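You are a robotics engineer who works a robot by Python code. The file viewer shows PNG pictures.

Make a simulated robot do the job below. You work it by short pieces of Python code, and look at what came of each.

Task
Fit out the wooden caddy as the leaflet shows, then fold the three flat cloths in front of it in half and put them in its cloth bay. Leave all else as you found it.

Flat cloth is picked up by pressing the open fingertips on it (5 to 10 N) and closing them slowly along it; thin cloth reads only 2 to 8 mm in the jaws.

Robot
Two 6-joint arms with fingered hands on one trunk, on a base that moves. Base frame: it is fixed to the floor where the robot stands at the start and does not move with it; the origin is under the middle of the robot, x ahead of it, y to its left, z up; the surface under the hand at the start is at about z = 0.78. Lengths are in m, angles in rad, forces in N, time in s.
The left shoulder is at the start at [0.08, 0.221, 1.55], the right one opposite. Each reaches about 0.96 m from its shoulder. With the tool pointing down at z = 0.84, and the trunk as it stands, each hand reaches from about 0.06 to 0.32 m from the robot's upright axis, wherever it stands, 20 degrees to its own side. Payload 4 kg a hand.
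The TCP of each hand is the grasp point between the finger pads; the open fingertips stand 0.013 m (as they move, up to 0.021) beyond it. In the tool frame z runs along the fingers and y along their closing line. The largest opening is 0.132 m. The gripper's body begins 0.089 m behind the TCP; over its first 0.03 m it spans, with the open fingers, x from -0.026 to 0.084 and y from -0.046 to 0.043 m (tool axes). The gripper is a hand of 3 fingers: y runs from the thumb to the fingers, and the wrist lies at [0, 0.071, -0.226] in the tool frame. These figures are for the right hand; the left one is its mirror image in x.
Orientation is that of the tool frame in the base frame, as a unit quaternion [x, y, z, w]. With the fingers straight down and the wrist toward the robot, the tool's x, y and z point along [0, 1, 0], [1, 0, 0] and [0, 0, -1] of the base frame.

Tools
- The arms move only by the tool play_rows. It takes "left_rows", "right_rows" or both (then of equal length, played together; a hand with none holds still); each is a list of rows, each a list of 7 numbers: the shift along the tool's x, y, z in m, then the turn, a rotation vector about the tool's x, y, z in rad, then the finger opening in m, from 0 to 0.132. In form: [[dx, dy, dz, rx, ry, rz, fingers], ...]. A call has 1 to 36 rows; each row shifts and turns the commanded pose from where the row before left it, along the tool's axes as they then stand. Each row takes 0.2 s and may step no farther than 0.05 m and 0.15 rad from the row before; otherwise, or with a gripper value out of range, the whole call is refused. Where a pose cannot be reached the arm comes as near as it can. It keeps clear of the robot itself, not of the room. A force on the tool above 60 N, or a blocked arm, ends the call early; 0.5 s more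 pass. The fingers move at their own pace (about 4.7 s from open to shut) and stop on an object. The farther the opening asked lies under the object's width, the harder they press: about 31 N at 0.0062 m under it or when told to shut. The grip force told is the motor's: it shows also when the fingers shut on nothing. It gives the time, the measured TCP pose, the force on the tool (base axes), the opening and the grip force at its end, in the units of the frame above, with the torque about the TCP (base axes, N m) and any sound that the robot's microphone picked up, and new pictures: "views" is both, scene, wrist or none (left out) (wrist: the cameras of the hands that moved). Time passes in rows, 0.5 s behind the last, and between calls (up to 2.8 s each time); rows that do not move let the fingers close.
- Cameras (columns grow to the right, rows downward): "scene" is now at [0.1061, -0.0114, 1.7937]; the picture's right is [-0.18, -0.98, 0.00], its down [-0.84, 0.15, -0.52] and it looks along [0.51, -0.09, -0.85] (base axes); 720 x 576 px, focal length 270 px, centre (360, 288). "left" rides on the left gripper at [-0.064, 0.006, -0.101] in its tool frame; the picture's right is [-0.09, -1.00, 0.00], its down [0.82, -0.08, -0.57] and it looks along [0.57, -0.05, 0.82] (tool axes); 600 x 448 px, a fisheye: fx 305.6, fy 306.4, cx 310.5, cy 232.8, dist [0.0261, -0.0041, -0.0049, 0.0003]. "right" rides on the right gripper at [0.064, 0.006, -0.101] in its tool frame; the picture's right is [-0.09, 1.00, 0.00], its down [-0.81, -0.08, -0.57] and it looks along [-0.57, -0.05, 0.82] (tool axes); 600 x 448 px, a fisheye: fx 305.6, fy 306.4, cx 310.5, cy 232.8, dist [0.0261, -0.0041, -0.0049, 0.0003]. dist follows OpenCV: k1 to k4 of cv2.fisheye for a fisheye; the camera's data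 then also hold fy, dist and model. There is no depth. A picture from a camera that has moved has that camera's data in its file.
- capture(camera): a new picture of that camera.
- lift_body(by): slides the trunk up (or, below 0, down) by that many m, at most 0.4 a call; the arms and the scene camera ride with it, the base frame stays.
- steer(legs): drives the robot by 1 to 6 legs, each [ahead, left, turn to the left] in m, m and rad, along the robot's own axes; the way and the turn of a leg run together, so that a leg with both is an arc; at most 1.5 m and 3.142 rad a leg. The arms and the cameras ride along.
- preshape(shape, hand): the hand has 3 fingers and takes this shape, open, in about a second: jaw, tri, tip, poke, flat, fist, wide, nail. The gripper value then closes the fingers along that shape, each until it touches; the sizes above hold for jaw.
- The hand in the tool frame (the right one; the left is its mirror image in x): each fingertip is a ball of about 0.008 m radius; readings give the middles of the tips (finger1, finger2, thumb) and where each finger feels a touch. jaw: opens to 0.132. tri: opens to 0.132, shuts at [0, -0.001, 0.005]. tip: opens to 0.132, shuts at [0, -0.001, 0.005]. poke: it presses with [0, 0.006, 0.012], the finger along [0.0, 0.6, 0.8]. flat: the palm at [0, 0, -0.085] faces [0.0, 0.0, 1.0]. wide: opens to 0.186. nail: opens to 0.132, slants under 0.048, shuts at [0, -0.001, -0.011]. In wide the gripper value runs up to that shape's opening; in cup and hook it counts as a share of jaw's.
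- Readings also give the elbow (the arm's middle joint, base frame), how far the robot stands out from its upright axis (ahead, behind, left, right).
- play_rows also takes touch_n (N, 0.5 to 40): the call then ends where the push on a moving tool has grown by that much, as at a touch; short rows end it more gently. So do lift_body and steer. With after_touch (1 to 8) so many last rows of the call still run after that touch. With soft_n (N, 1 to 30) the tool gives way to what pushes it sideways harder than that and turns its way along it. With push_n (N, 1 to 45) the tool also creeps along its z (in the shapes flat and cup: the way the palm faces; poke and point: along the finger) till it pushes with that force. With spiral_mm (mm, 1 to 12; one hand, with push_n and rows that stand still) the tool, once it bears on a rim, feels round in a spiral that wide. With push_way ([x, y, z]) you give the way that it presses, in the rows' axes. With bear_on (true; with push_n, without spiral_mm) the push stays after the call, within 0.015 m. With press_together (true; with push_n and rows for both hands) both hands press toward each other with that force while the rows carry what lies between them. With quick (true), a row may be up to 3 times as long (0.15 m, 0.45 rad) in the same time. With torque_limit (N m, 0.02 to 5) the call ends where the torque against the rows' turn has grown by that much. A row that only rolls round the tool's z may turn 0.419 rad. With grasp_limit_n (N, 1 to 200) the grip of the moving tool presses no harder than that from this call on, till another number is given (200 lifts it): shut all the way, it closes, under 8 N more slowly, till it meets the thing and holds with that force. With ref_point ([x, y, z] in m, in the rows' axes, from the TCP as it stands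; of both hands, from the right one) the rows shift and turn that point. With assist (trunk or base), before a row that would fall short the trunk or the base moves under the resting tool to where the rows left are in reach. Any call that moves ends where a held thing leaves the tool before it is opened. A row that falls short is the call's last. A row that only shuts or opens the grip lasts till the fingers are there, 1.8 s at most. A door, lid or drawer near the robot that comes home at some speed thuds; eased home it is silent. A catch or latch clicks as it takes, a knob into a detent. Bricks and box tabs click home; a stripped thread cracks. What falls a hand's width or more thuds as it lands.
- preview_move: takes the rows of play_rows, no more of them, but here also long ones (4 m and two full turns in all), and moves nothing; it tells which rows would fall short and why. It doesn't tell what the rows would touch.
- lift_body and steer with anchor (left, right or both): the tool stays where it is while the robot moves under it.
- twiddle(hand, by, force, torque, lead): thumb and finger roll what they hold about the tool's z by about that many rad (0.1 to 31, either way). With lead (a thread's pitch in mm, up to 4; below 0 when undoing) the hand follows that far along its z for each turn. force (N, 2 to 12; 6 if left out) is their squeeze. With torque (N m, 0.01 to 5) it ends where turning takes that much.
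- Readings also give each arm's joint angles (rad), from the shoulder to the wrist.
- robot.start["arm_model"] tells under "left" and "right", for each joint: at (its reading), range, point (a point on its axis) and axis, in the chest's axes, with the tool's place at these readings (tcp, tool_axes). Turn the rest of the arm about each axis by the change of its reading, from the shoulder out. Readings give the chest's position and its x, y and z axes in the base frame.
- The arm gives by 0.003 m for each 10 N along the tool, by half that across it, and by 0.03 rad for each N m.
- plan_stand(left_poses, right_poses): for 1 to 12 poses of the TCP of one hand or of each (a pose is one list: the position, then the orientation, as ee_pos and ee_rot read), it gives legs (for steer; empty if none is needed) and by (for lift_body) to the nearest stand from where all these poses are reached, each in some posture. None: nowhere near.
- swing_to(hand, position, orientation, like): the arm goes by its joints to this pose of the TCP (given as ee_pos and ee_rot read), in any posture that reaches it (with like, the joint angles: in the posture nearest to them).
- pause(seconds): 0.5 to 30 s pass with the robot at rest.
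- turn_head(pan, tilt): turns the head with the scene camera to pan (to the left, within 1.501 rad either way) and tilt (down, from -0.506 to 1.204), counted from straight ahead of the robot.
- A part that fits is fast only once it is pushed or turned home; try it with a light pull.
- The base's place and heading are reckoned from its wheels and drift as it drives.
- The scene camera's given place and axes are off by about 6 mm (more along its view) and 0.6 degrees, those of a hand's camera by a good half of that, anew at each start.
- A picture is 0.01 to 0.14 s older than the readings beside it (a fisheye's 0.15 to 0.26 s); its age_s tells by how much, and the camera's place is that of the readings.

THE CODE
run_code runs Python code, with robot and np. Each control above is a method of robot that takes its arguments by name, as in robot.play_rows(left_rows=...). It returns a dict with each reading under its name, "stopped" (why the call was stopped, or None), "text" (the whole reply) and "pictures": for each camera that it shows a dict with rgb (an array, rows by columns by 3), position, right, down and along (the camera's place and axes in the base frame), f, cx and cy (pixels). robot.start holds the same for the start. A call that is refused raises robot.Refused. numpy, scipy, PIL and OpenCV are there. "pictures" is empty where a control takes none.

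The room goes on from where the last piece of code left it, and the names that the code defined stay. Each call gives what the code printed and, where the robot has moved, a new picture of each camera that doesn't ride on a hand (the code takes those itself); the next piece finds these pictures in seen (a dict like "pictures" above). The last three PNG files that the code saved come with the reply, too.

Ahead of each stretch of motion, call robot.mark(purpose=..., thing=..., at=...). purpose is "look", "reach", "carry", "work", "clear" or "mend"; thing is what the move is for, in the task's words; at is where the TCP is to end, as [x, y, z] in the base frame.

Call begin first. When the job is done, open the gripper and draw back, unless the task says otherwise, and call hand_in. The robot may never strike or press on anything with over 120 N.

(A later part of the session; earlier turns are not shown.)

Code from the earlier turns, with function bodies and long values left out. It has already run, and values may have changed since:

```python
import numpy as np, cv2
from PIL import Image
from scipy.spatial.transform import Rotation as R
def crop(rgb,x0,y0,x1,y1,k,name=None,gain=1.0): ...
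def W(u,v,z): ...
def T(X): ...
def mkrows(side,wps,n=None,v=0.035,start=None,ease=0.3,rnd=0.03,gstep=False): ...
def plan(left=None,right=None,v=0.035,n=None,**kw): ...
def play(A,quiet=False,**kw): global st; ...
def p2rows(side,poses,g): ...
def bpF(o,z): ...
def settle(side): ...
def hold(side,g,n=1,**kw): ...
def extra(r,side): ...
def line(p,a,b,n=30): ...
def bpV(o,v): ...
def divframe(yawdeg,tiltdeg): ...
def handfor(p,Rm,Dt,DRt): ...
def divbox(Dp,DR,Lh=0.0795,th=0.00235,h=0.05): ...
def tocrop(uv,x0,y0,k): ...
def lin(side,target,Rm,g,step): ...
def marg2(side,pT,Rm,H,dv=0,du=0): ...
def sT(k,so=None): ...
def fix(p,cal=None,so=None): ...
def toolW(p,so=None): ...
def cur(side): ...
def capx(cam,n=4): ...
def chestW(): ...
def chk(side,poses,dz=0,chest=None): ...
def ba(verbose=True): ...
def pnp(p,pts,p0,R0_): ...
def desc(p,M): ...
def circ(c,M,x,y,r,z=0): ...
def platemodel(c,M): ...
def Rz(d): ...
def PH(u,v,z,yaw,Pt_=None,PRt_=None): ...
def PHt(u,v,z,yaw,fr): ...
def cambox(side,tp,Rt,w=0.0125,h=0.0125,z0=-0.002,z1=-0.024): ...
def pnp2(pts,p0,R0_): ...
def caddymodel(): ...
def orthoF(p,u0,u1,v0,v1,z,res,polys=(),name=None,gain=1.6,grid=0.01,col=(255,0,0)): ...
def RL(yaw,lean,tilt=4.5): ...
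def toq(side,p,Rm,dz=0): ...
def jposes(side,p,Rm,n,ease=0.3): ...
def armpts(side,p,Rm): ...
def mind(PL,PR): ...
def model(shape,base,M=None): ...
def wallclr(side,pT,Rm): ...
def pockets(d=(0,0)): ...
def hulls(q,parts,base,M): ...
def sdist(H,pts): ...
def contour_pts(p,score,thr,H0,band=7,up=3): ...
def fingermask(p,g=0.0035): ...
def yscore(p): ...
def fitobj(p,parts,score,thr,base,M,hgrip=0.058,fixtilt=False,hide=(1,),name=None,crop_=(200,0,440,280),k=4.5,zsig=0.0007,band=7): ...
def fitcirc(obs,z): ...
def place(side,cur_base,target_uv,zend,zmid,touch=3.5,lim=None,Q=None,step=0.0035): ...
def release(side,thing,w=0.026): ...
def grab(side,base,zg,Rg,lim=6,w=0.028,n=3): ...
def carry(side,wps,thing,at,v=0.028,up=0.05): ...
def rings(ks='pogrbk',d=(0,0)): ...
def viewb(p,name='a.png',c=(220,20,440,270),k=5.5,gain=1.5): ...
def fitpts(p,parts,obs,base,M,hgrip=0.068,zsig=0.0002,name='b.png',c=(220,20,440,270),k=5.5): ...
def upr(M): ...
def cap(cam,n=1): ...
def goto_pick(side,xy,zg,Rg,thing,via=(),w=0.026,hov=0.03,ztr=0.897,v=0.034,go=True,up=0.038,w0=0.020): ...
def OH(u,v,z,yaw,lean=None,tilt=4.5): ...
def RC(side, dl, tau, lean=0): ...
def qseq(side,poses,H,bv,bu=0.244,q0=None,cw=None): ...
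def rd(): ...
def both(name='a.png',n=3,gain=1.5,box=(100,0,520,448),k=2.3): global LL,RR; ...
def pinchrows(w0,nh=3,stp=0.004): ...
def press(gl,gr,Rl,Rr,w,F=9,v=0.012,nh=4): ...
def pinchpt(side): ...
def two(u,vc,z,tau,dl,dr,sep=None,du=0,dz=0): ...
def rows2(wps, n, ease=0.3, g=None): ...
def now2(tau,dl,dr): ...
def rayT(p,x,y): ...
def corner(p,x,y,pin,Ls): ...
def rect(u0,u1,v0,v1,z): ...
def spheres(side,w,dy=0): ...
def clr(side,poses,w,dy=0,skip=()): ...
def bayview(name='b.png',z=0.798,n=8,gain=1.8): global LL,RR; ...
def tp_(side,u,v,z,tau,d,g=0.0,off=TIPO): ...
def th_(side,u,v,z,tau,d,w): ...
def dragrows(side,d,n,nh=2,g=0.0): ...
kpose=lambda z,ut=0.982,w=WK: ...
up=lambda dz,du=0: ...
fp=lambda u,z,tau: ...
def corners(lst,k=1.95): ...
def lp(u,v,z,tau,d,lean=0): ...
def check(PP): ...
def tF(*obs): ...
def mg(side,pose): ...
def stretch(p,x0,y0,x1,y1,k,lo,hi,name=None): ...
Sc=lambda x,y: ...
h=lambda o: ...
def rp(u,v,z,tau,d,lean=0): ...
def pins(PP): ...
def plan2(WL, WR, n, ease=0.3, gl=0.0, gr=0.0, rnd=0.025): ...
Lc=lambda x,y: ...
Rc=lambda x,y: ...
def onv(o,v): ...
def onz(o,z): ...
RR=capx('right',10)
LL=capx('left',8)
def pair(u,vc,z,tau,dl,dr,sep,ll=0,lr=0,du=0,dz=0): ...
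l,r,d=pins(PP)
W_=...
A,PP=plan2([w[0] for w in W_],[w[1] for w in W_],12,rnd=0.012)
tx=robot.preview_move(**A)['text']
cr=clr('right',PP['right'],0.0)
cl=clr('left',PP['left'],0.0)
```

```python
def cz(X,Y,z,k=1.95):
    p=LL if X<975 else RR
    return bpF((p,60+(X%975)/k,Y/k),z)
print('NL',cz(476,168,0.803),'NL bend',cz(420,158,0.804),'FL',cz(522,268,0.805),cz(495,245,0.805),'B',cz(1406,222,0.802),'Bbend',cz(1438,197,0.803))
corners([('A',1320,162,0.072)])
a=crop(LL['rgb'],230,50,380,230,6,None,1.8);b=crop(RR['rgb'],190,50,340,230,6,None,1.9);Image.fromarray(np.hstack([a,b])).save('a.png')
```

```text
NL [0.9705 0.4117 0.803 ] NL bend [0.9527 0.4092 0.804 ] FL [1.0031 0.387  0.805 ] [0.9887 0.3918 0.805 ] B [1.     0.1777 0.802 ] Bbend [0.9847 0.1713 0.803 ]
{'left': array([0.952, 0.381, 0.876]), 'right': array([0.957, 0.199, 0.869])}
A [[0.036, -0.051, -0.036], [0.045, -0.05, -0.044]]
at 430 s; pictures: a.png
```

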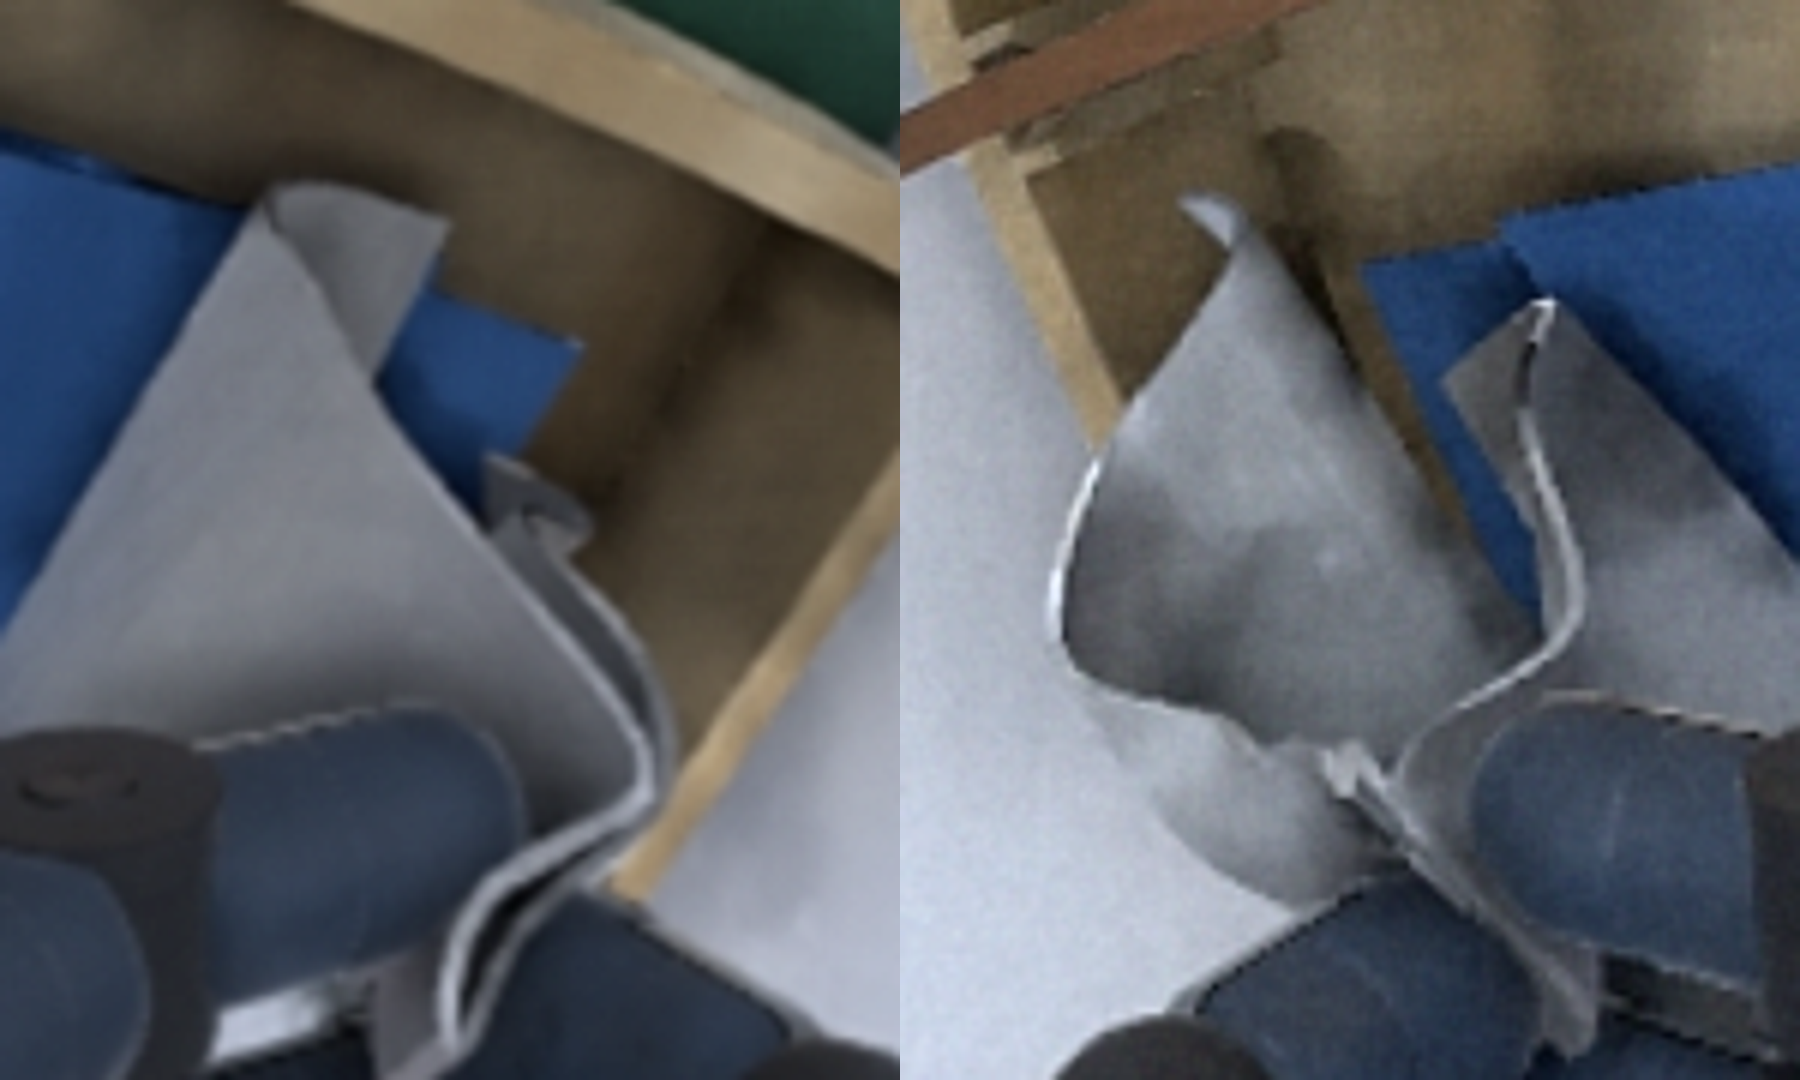

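```python
for tau,z,u in ((20,0.838,0.906),(25,0.838,0.906),(30,0.84,0.906),(25,0.842,0.903)):
    l_,r_=pair(u,0.291,z,tau,22,12,0.185,3,3);print(tau,z,u,clr('left',[l_[:2]],0.0)[0],clr('left',[l_[:2]],0.024)[0],clr('right',[r_[:2]],0.0)[0],clr('right',[r_[:2]],0.024)[0])
WL=[lp(0.925,0.382,0.870,28,23,3),lp(0.903,0.383,0.858,26,22,3),lp(0.905,0.383,0.839,23,22,3)]
WR=[rp(0.935,0.199,0.856,29,12,3),rp(0.917,0.198,0.845,26,12,3),rp(0.912,0.198,0.835,23,12,3)]
A,PP=plan2(WL,WR,10,rnd=0.01);check(PP)
tx=robot.preview_move(**A)['text'];print(tx[:60]);cr=clr('right',PP['right'],0.0);cl=clr('left',PP['left'],0.0);print(cr,cl,pins(PP)[2].round(3))
if tx.startswith('every') and cr[0][1][0]>0.005 and cl[0][1][0]>0.005:
    robot.mark(purpose='carry',thing='white cloth',at=[float(x) for x in PP['right'][-1][0]])
    play(A,quiet=True);rd()
    both('a.png',4,1.7,(60,0,560,448),1.95)
```

```text
20 0.838 0.906 ('front', (0.0164, 0)) ('front', (0.0066, 0)) ('front', (0.0111, 0)) ('front', (0.0025, 0))
25 0.838 0.906 ('front', (0.0144, 0)) ('front', (0.0038, 0)) ('front', (0.0086, 0)) ('front', (-0.0014, 0))
30 0.84 0.906 ('front', (0.0138, 0)) ('front', (0.0028, 0)) ('front', (0.0077, 0)) ('front', (-0.0032, 0))
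25 0.842 0.903 ('front', (0.015, 0)) ('front', (0.0056, 0)) ('front', (0.0099, 0)) ('front', (0.0022, 0))
left [0.36 0.35 0.34 0.33 0.32 0.3  0.29 0.28 0.28 0.28] dq 0.02 [ 0.09  0.15  0.    1.64 -0.18 -0.71 -2.72]
right [0.97 0.98 1.   1.01 1.03 1.04 1.04 1.04 1.03 1.03] dq 0.02 [-0.63  0.42  0.    1.23 -0.88 -0.91 -1.96]
arms [0.16 0.16 0.16 0.17 0.17 0.17 0.17 0.17 0.17 0.17]
every row is in reach
left fingertips at the last pose, as n
[('front', (0.0123, 9)), ('floor', (0.0234, 9)), ('ledge', (0.0358, 0))] [('front', (0.0151, 9)), ('left', (0.0257, 9)), ('floor', (0.0287, 9))] [0.183 0.183 0.183 0.184 0.185 0.185 0.186 0.185 0.185 0.185]
left [0.9063 0.3847 0.8409] F [0.6, -1.7, -1.7] w 0.0084 gf 25.8 touch None tips [[-0.0118, 0.0078, 0.0034], [0.012, 0.0084, 0.0035], [0.0, -0.0033, -0.0012]]
right [0.9065 0.1988 0.8353] F [-0.8, 0.7, 1.8] w 0.0057 gf 31.0 touch None tips [[0.0116, 0.002, 0.0024], [-0.0114, 0.0004, 0.003], [-0.0007, -0.0121, 0.001]]
stopped None 431.9
at 432 s; pictures: scene, a.png
```

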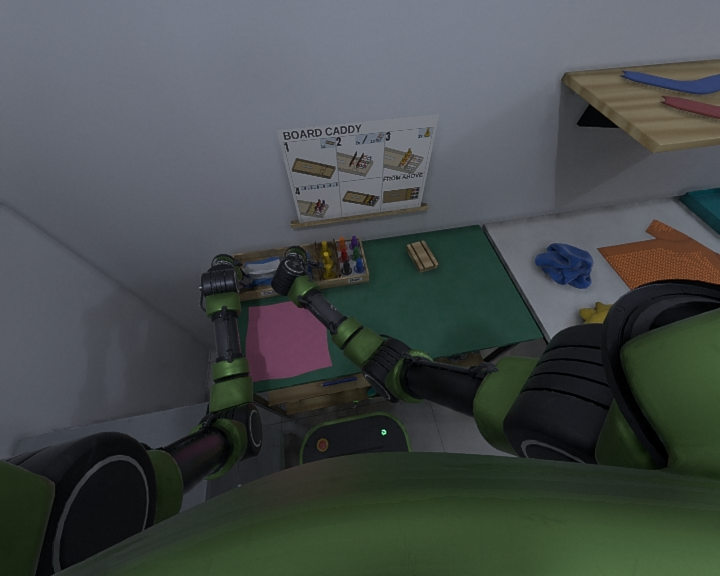

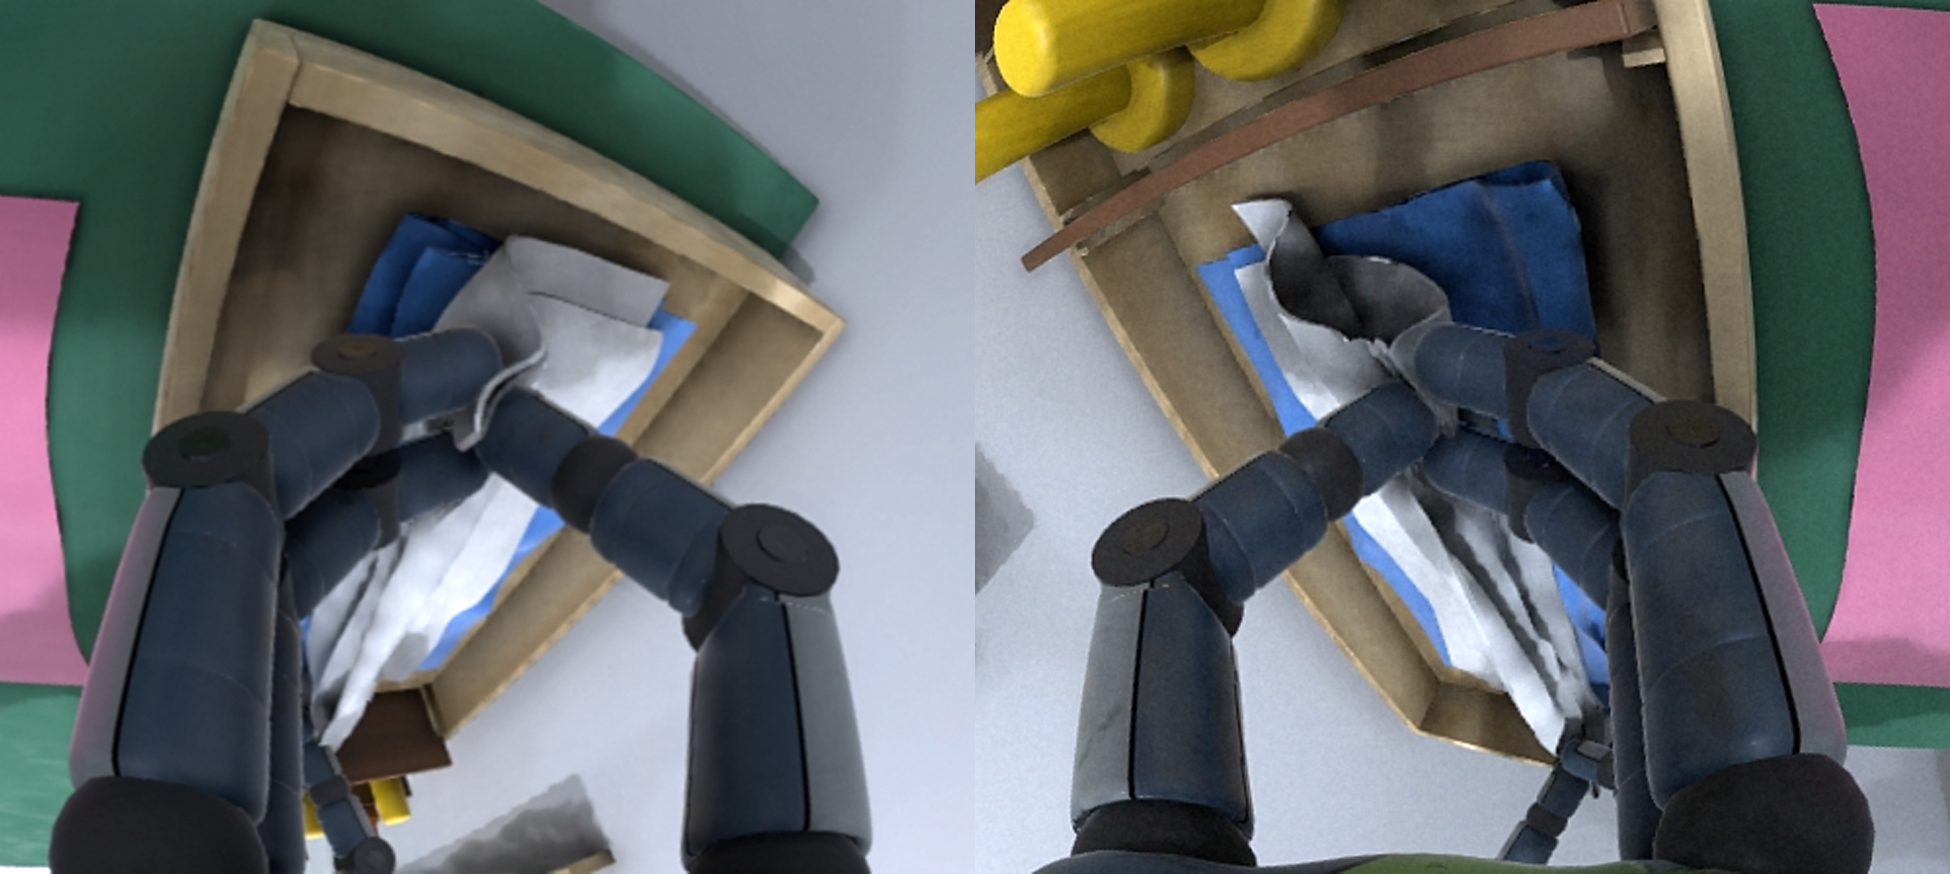

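```python
w=0.024
out={};PPc={}
for s_,d,du in (('left',22,0.0),('right',12,0.003)):
    p0,M0=cur(s_)
    ps=[(p0+W(du,0,0.002),M0),(p0+W(du,0,0.002),M0)]
    for t in (0.1,0.3,0.55,0.8,0.95,1.0): ps.append((p0+W(du-0.014*t,0,0.002+0.045*t),R.from_rotvec(W(0,1,0)*np.radians(10*t)).as_matrix()@M0))
    rr=p2rows(s_,ps,w)
    for r_ in rr: r_[6]=w
    rr[1]=[0,0,0,0,0,0,w]
    out[s_+'_rows']=rr;PPc[s_]=ps;print(clr(s_,ps,w))
check(PPc)
robot.mark(purpose='clear',thing='white cloth',at=[float(x) for x in PPc['right'][-1][0]])
play({k:v[:1]+[[0,0,0,0,0,0,w]] for k,v in out.items()},quiet=True);rd()
play({k:v[2:] for k,v in out.items()},quiet=True);rd()
both('a.png',4,1.7,(60,0,560,448),1.95);bayview('b.png',0.806)
```

```text
[('front', (0.0066, 1)), ('floor', (0.0264, 1)), ('left', (0.0294, 1))]
[('front', (0.0046, 1)), ('floor', (0.0211, 0)), ('table', (0.0336, 0))]
left [0.28 0.28 0.27 0.25 0.23 0.22 0.21 0.2 ] dq 0.09 [ 0.09  0.23  0.    1.73 -0.15 -1.05 -2.8 ]
right [1.02 1.02 1.01 0.95 0.88 0.83 0.8  0.79] dq 0.06 [-0.61  0.49  0.    1.33 -0.64 -1.13 -2.21]
arms [0.17 0.17 0.17 0.17 0.17 0.17 0.17 0.17]
left [0.9061 0.3847 0.8429] F [0.5, -0.6, -1.8] w 0.0257 gf 0.1 touch None tips [[-0.0117, 0.021, 0.005], [0.0122, 0.0204, 0.0051], [-0.0001, -0.0216, 0.0043]]
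right [0.9093 0.1983 0.8368] F [-0.8, -0.5, 1.7] w 0.0249 gf 0.1 touch None tips [[0.0118, 0.021, 0.0057], [-0.0114, 0.0213, 0.005], [0.0, -0.0217, 0.0039]]
stopped None 433.0
left [0.8926 0.3842 0.8878] F [-0.3, -1.2, -1.1] w 0.0251 gf 0.0 touch None tips [[-0.0117, 0.021, 0.005], [0.0122, 0.0204, 0.0051], [-0.0001, -0.0216, 0.0043]]
right [0.896  0.1983 0.8819] F [-0.2, -0.3, 0.9] w 0.0242 gf 0.0 touch None tips [[0.0119, 0.0202, 0.0056], [-0.0115, 0.0203, 0.0059], [0.0, -0.0217, 0.0039]]
stopped None 434.8
at 435 s; pictures: scene, a.png, b.png
```

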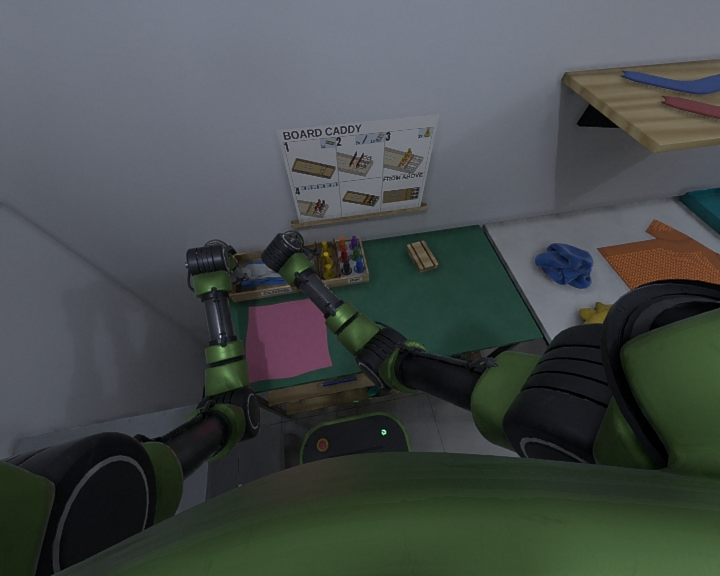

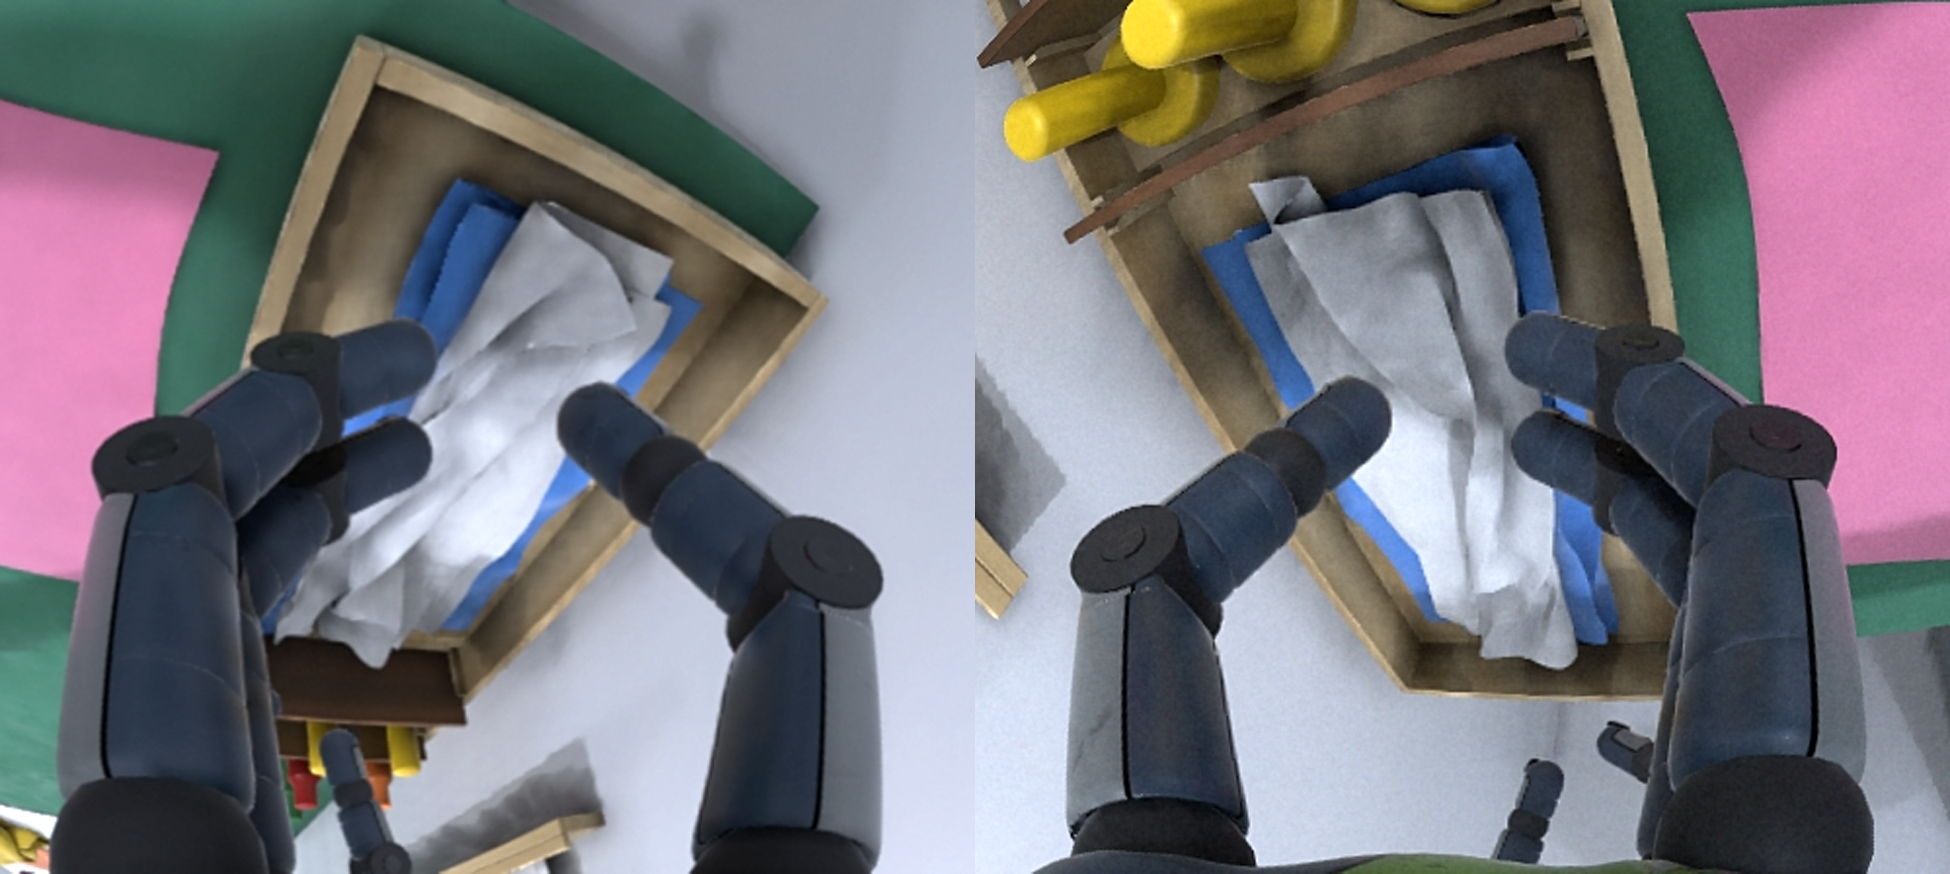

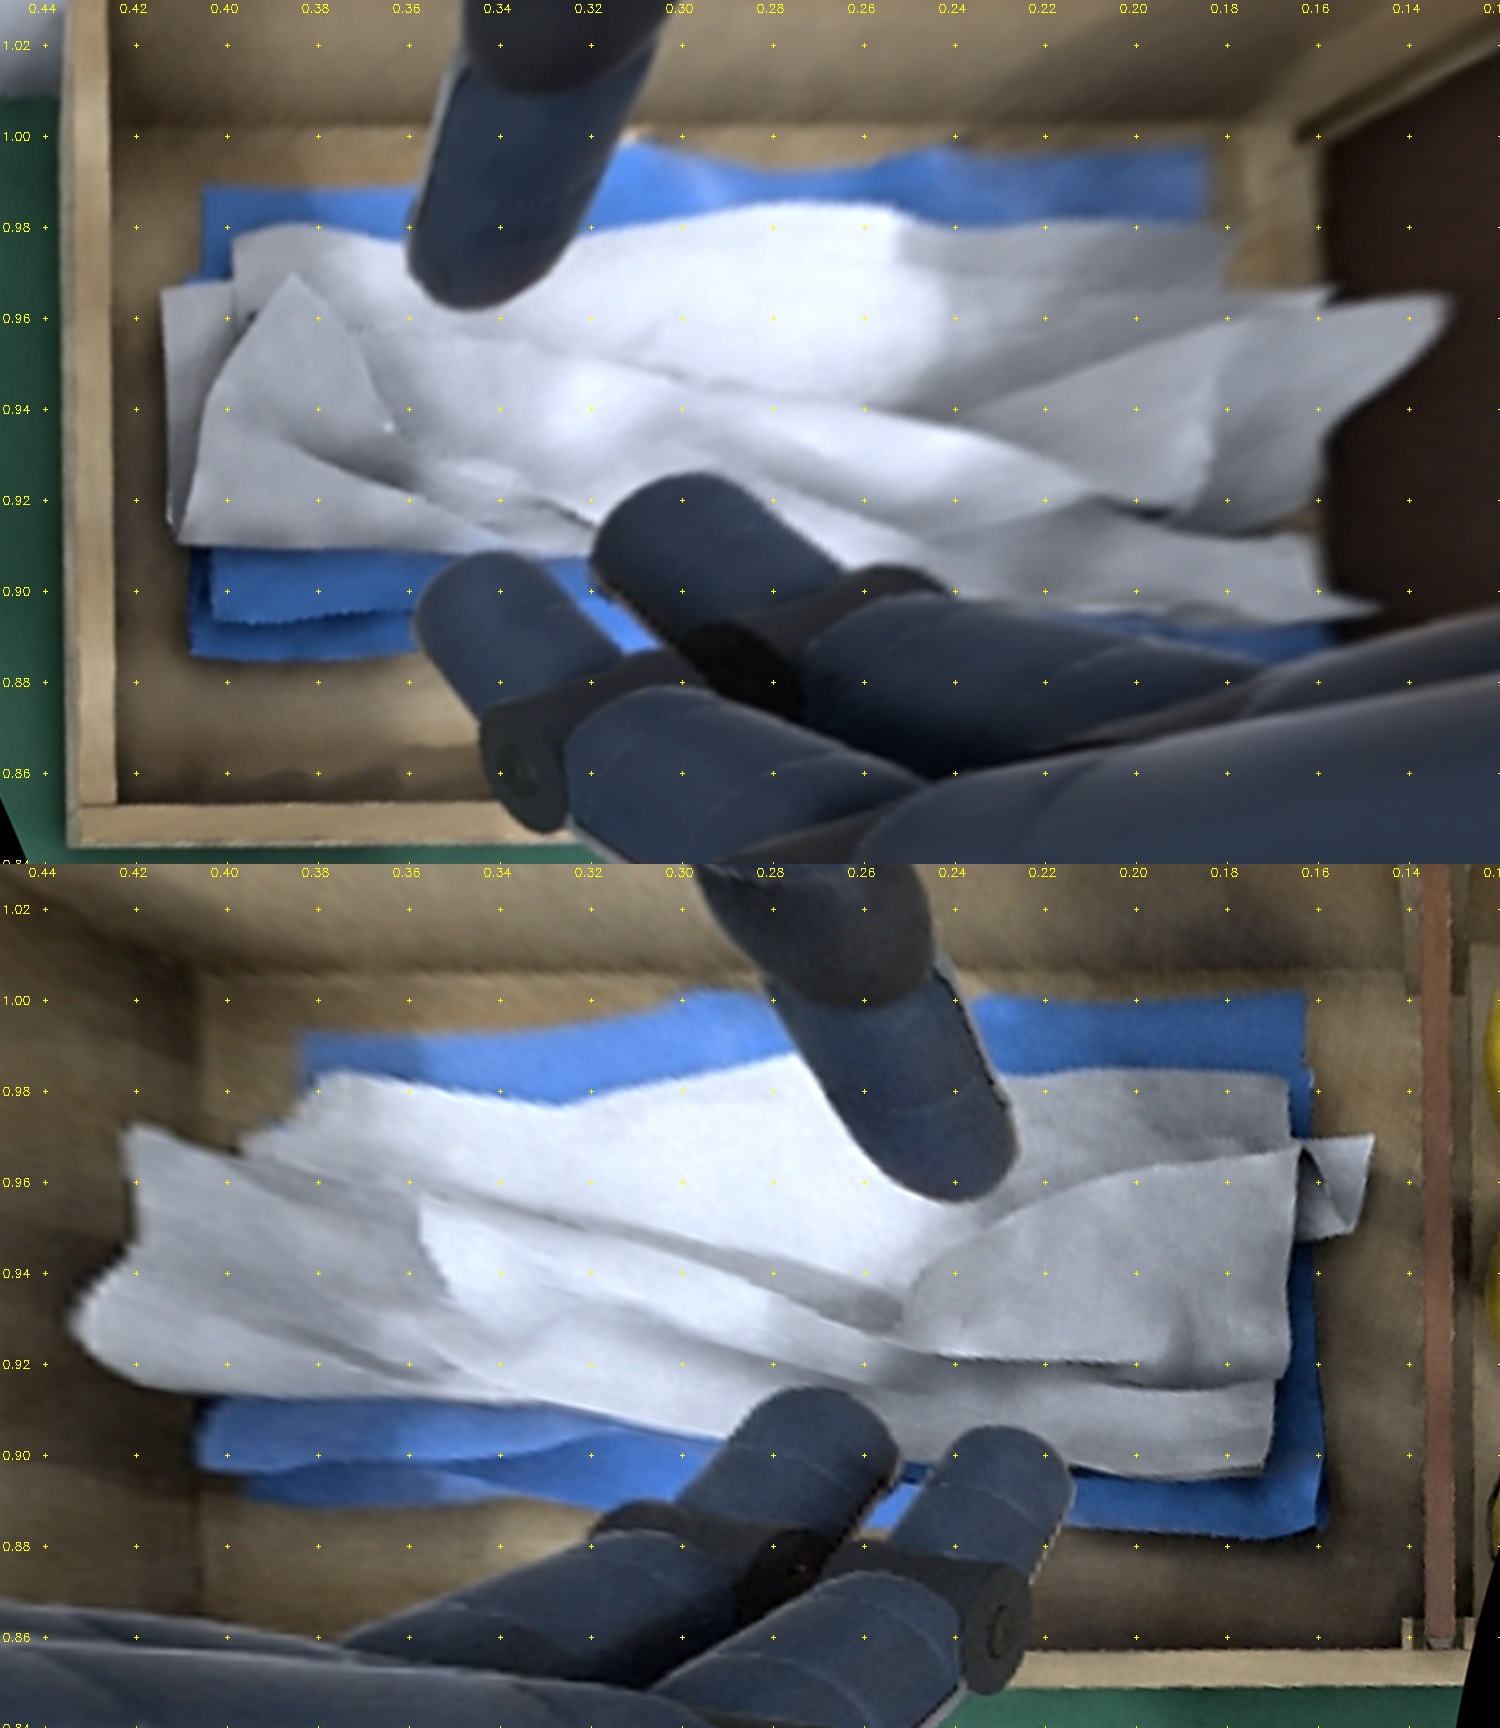

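```python
LL=capx('left',16);RR=capx('right',16)
a=crop(LL['rgb'],250,85,420,235,5.6,None,1.7);b=crop(RR['rgb'],270,270,380,367,8.66,None,1.6)
c=crop(LL['rgb'],190,260,310,366,7.93,None,1.6);d=crop(RR['rgb'],180,70,350,220,5.6,None,1.9)
Image.fromarray(np.hstack([a[:840],b[:840]])).save('l1.png');Image.fromarray(np.hstack([c[:840],d[:840]])).save('r1.png')
print(a.shape,b.shape,c.shape,d.shape)
```

```text
(840, 951, 3) (840, 952, 3) (840, 951, 3) (840, 951, 3)
at 435 s; pictures: l1.png, r1.png
```

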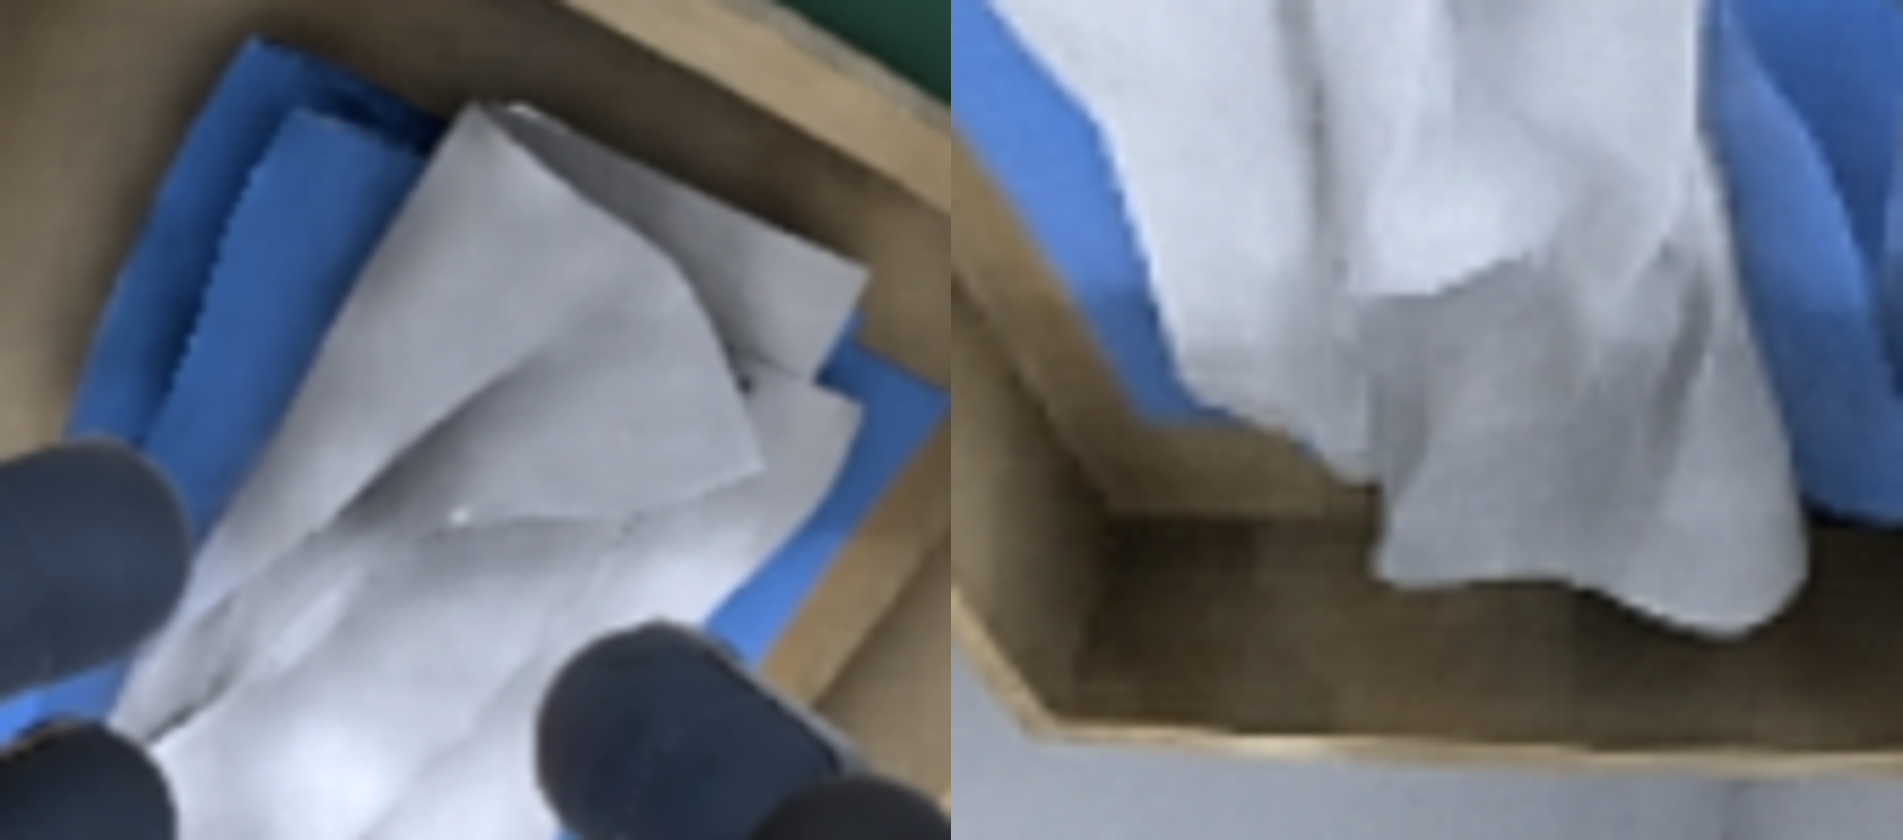

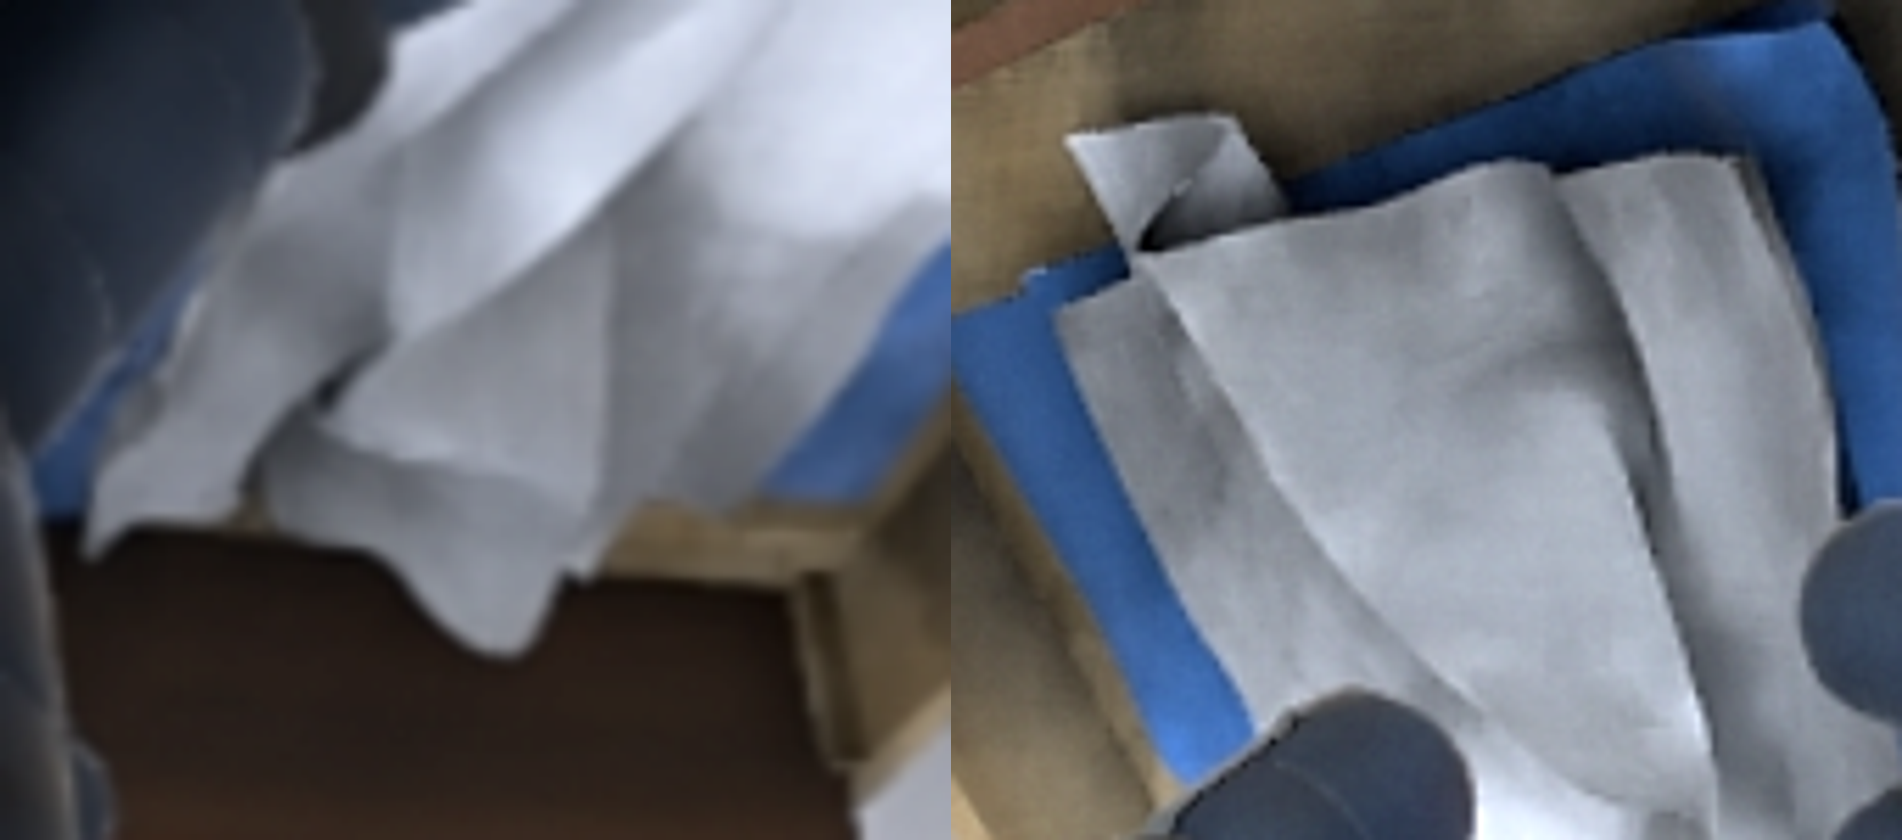

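```python
pin=np.zeros(3)
La=lambda x,y:(LL,250+x/5.6-.5,85+y/5.6-.5);Rb=lambda x,y:(RR,270+(x-951)/8.66-.5,270+y/8.66-.5)
Lb=lambda x,y:(LL,190+x/7.93-.5,260+y/7.93-.5);Ra=lambda x,y:(RR,180+(x-951)/5.6-.5,70+y/5.6-.5)
for nm,a,b in [('ear tip',La(764,468),Rb(1376,576)),('FL',La(863,405),Rb(1185,385)),('NL',La(867,270),Rb(1345,478)),('bend top',La(560,175),Rb(1730,636)),('blue corner',La(948,395),Rb(1135,418)),
               ('M2',Lb(515,657),Ra(1140,255)),('A',Lb(585,578),Ra(1068,135)),('B',Lb(728,515),Ra(1057,310)),('near fold',Lb(88,558),Ra(1735,160)),('pleat',Lb(245,500),Ra(1555,178))]:
    print(nm,tF(a,b)[:2])
for tau in (-3,-8):
    for w in (0.07,0.085):
        print(tau,w,[(u,clr('left',[tp_('left',u,0.33,0.809,tau,20,w,np.array([0,w/2+0.008,0.005]))[:2]],w,skip=('floor','table'))[0]) for u in (0.875,0.88,0.885,0.89)])
```

```text
ear tip (array([0.96 , 0.391, 0.822]), [0.0015, 0.0015])
FL (array([0.992, 0.395, 0.791]), [0.0026, 0.0026])
NL (array([0.976, 0.412, 0.795]), [0.0015, 0.0015])
bend top (array([0.92 , 0.411, 0.818]), [0.0021, 0.0021])
blue corner (array([1.003, 0.402, 0.792]), [0.0021, 0.0021])
M2 (array([0.954, 0.161, 0.822]), [0.0017, 0.0017])
A (array([0.972, 0.148, 0.801]), [0.0015, 0.0015])
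B (array([0.986, 0.168, 0.8  ]), [0.0008, 0.0008])
near fold (array([0.893, 0.169, 0.819]), [0.0012, 0.0012])
pleat (array([0.914, 0.169, 0.807]), [0.0016, 0.0016])
-3 0.07 [(0.875, ('front', (-0.0065, 0))), (0.88, ('front', (-0.0041, 0))), (0.885, ('front', (0.0002, 0))), (0.89, ('front', (0.005, 0)))]
-3 0.085 [(0.875, ('front', (-0.0065, 0))), (0.88, ('front', (-0.0041, 0))), (0.885, ('front', (0.0002, 0))), (0.89, ('back', (0.0024, 0)))]
-8 0.07 [(0.875, ('front', (-0.0047, 0))), (0.88, ('front', (-0.0016, 0))), (0.885, ('front', (0.0027, 0))), (0.89, ('front', (0.0073, 0)))]
-8 0.085 [(0.875, ('front', (-0.0047, 0))), (0.88, ('front', (-0.0016, 0))), (0.885, ('back', (0.0012, 0))), (0.89, ('back', (-0.0035, 0)))]
at 435 s; pictures: none, as the robot has not moved
```

```python
w=0.088
def thl(u,v,z,tau,d,w,lean=0,side='left'):
    M=RC(side,d,tau,lean);return (W(u,v,z)-M@np.array([0,-(w/2+0.009),0.004]),M,w)
p0,M0=cur('left')
WL=[thl(0.968,0.392,0.868,-6,26,w),thl(0.977,0.39,0.84,-13,29,w),thl(0.976,0.389,0.8155,-13,29,w),thl(0.94,0.388,0.8165,-14,29,w),thl(0.91,0.386,0.823,-15,29,w),thl(0.884,0.384,0.829,-15,29,w),thl(0.884,0.38,0.868,-10,27,w)]
A,PP=plan(left=WL,n=26,rnd=0.008,ease=0.15)
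for r_ in A['left_rows']: r_[6]=w
check({'left':PP['left'],'right':[cur('right')]*26})
print(np.array([T(p+M@np.array([0,-(w/2+0.009),0.004])) for p,M in PP['left']]).round(3))
print(clr('left',PP['left'],w,skip=('floor','table')))
print(robot.preview_move(**A)['text'][:100])
```

```text
left rows 26 min margin 0.21 at 0 end 0.25 [-0.01  0.35  0.    1.63 -0.3  -1.51 -2.75]
left [0.21 0.22 0.22 0.23 0.24 0.24 0.25 0.26 0.26 0.28 0.3  0.33 0.34 0.36 0.35 0.34 0.33 0.32 0.31 0.3  0.3  0.29 0.27 0.26 0.25 0.25] dq 0.1 [-0.01  0.35  0.    1.63 -0.3  -1.51 -2.75]
right [0.79 0.79 0.79 0.79 0.79 0.79 0.79 0.79 0.79 0.79 0.79 0.79 0.79 0.79 0.79 0.79 0.79 0.79 0.79 0.79 0.79 0.79 0.79 0.79 0.79 0.79] dq 0.0 [-0.61  0.49  0.    1.33 -0.64 -1.13 -2.22]
arms [0.17 0.16 0.16 0.16 0.15 0.15 0.14 0.14 0.14 0.13 0.13 0.13 0.13 0.13 0.13 0.13 0.13 0.13 0.13 0.13 0.12 0.12 0.12 0.12 0.12 0.13]
[[0.942 0.404 0.894]
 [0.944 0.403 0.892]
 [0.947 0.402 0.89 ]
 [0.951 0.4   0.886]
 [0.954 0.399 0.883]
 [0.957 0.397 0.88 ]
 [0.96  0.396 0.876]
 [0.964 0.394 0.873]
 [0.967 0.393 0.87 ]
 [0.97  0.392 0.863]
 [0.973 0.391 0.853]
 [0.976 0.39  0.844]
 [0.977 0.39  0.833]
 [0.976 0.389 0.821]
 [0.968 0.389 0.816]
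 [0.955 0.388 0.816]
 [0.943 0.388 0.817]
 [0.93  0.387 0.819]
 [0.918 0.387 0.821]
 [0.906 0.386 0.824]
 [0.894 0.385 0.827]
 [0.885 0.384 0.833]
 [0.884 0.382 0.846]
 [0.884 0.381 0.857]
 [0.884 0.38  0.864]
 [0.884 0.38  0.868]]
[('front', (0.0016, 16)), ('back', (0.0131, 13)), ('left', (0.0204, 14))]
every row is in reach
left fingertips at the last pose, as now bent (base frame): [[0.779, 0.432, 0.
at 435 s; pictures: scene
```

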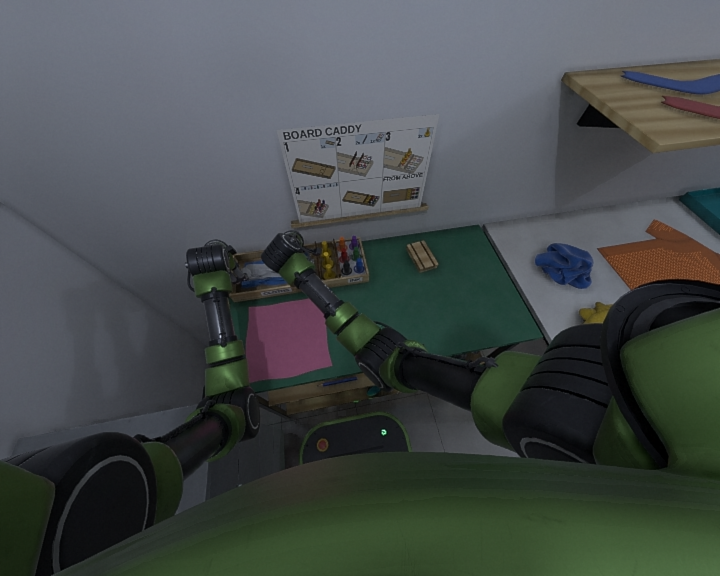

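```python
WL=[thl(0.968,0.392,0.868,-7,25,w,2),thl(0.977,0.39,0.84,-15,28,w,2),thl(0.976,0.389,0.8155,-16,28,w,2),thl(0.94,0.388,0.8165,-18,28,w,2),thl(0.91,0.386,0.823,-18,28,w,2),thl(0.884,0.384,0.829,-18,28,w,2),thl(0.884,0.38,0.868,-10,26,w,2)]
wr=0.024
A,PP=plan(left=WL,n=24,rnd=0.008,ease=0.15)
for r_ in A['left_rows']: r_[6]=w
rr,pr=mkrows('right',[thl(0.965,0.198,0.862,-1,-3,wr,4,'right')],n=10)
A['right_rows']=rr+[[0,0,0,0,0,0,wr]]*14;PP['right']=pr+[pr[-1]]*14
for r_ in A['right_rows']: r_[6]=wr
check(PP)
cl=clr('left',PP['left'],w,skip=('floor','table'));cr=clr('right',PP['right'],wr,skip=('floor','table'));print(cl,cr)
tx=robot.preview_move(**A)['text'];print(tx[:100])
if tx.startswith('every') and cl[0][1][0]>0.005 and cr[0][1][0]>0.005 and min(mind(PP['left'],PP['right']))>=0.135:
    robot.mark(purpose='mend',thing='white cloth',at=[float(x) for x in PP['left'][-1][0]])
    play(A,quiet=True);rd()
    both('a.png',4,1.7,(60,0,560,448),1.95);bayview('b.png',0.806)
```

```text
left rows 24 min margin 0.21 at 0 end 0.24 [ 0.01  0.34  0.    1.65 -0.26 -1.5  -2.76]
left [0.21 0.21 0.22 0.22 0.23 0.23 0.24 0.24 0.26 0.28 0.3  0.32 0.33 0.32 0.31 0.3  0.29 0.28 0.27 0.26 0.25 0.25 0.24 0.24] dq 0.1 [ 0.01  0.34  0.    1.65 -0.26 -1.5  -2.76]
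right [0.77 0.74 0.69 0.63 0.58 0.53 0.48 0.43 0.4  0.39 0.39 0.39 0.39 0.39 0.39 0.39 0.39 0.39 0.39 0.39 0.39 0.39 0.39 0.39] dq 0.07 [-0.48  0.75  0.    0.91 -0.26 -1.01 -2.62]
arms [0.17 0.17 0.17 0.17 0.17 0.17 0.17 0.17 0.17 0.17 0.16 0.16 0.16 0.16 0.16 0.16 0.16 0.16 0.16 0.16 0.16 0.17 0.17 0.17]
[('front', (0.009, 15)), ('back', (0.012, 12)), ('left', (0.0198, 13))] [('ledge', (0.0064, 23)), ('leaf', (0.0213, 23)), ('wall', (0.0302, 23))]
every row is in reach
left fingertips at the last pose, as now bent (base frame): [[0.779, 0.433, 0.
left [0.8371 0.3577 0.8805] F [0.5, -0.7, 0.5] w 0.0884 gf 0.2 touch None tips [[-0.0115, 0.0516, 0.0051], [0.0119, 0.0517, 0.0052], [-0.0004, -0.0529, 0.0031]]
right [0.9434 0.1971 0.8665] F [0.4, 0.0, 0.5] w 0.0242 gf 0.0 touch None tips [[0.0119, 0.0202, 0.0056], [-0.0115, 0.0203, 0.0059], [0.0, -0.0217, 0.0039]]
stopped None 440.1
at 440 s; pictures: scene, a.png, b.png
```

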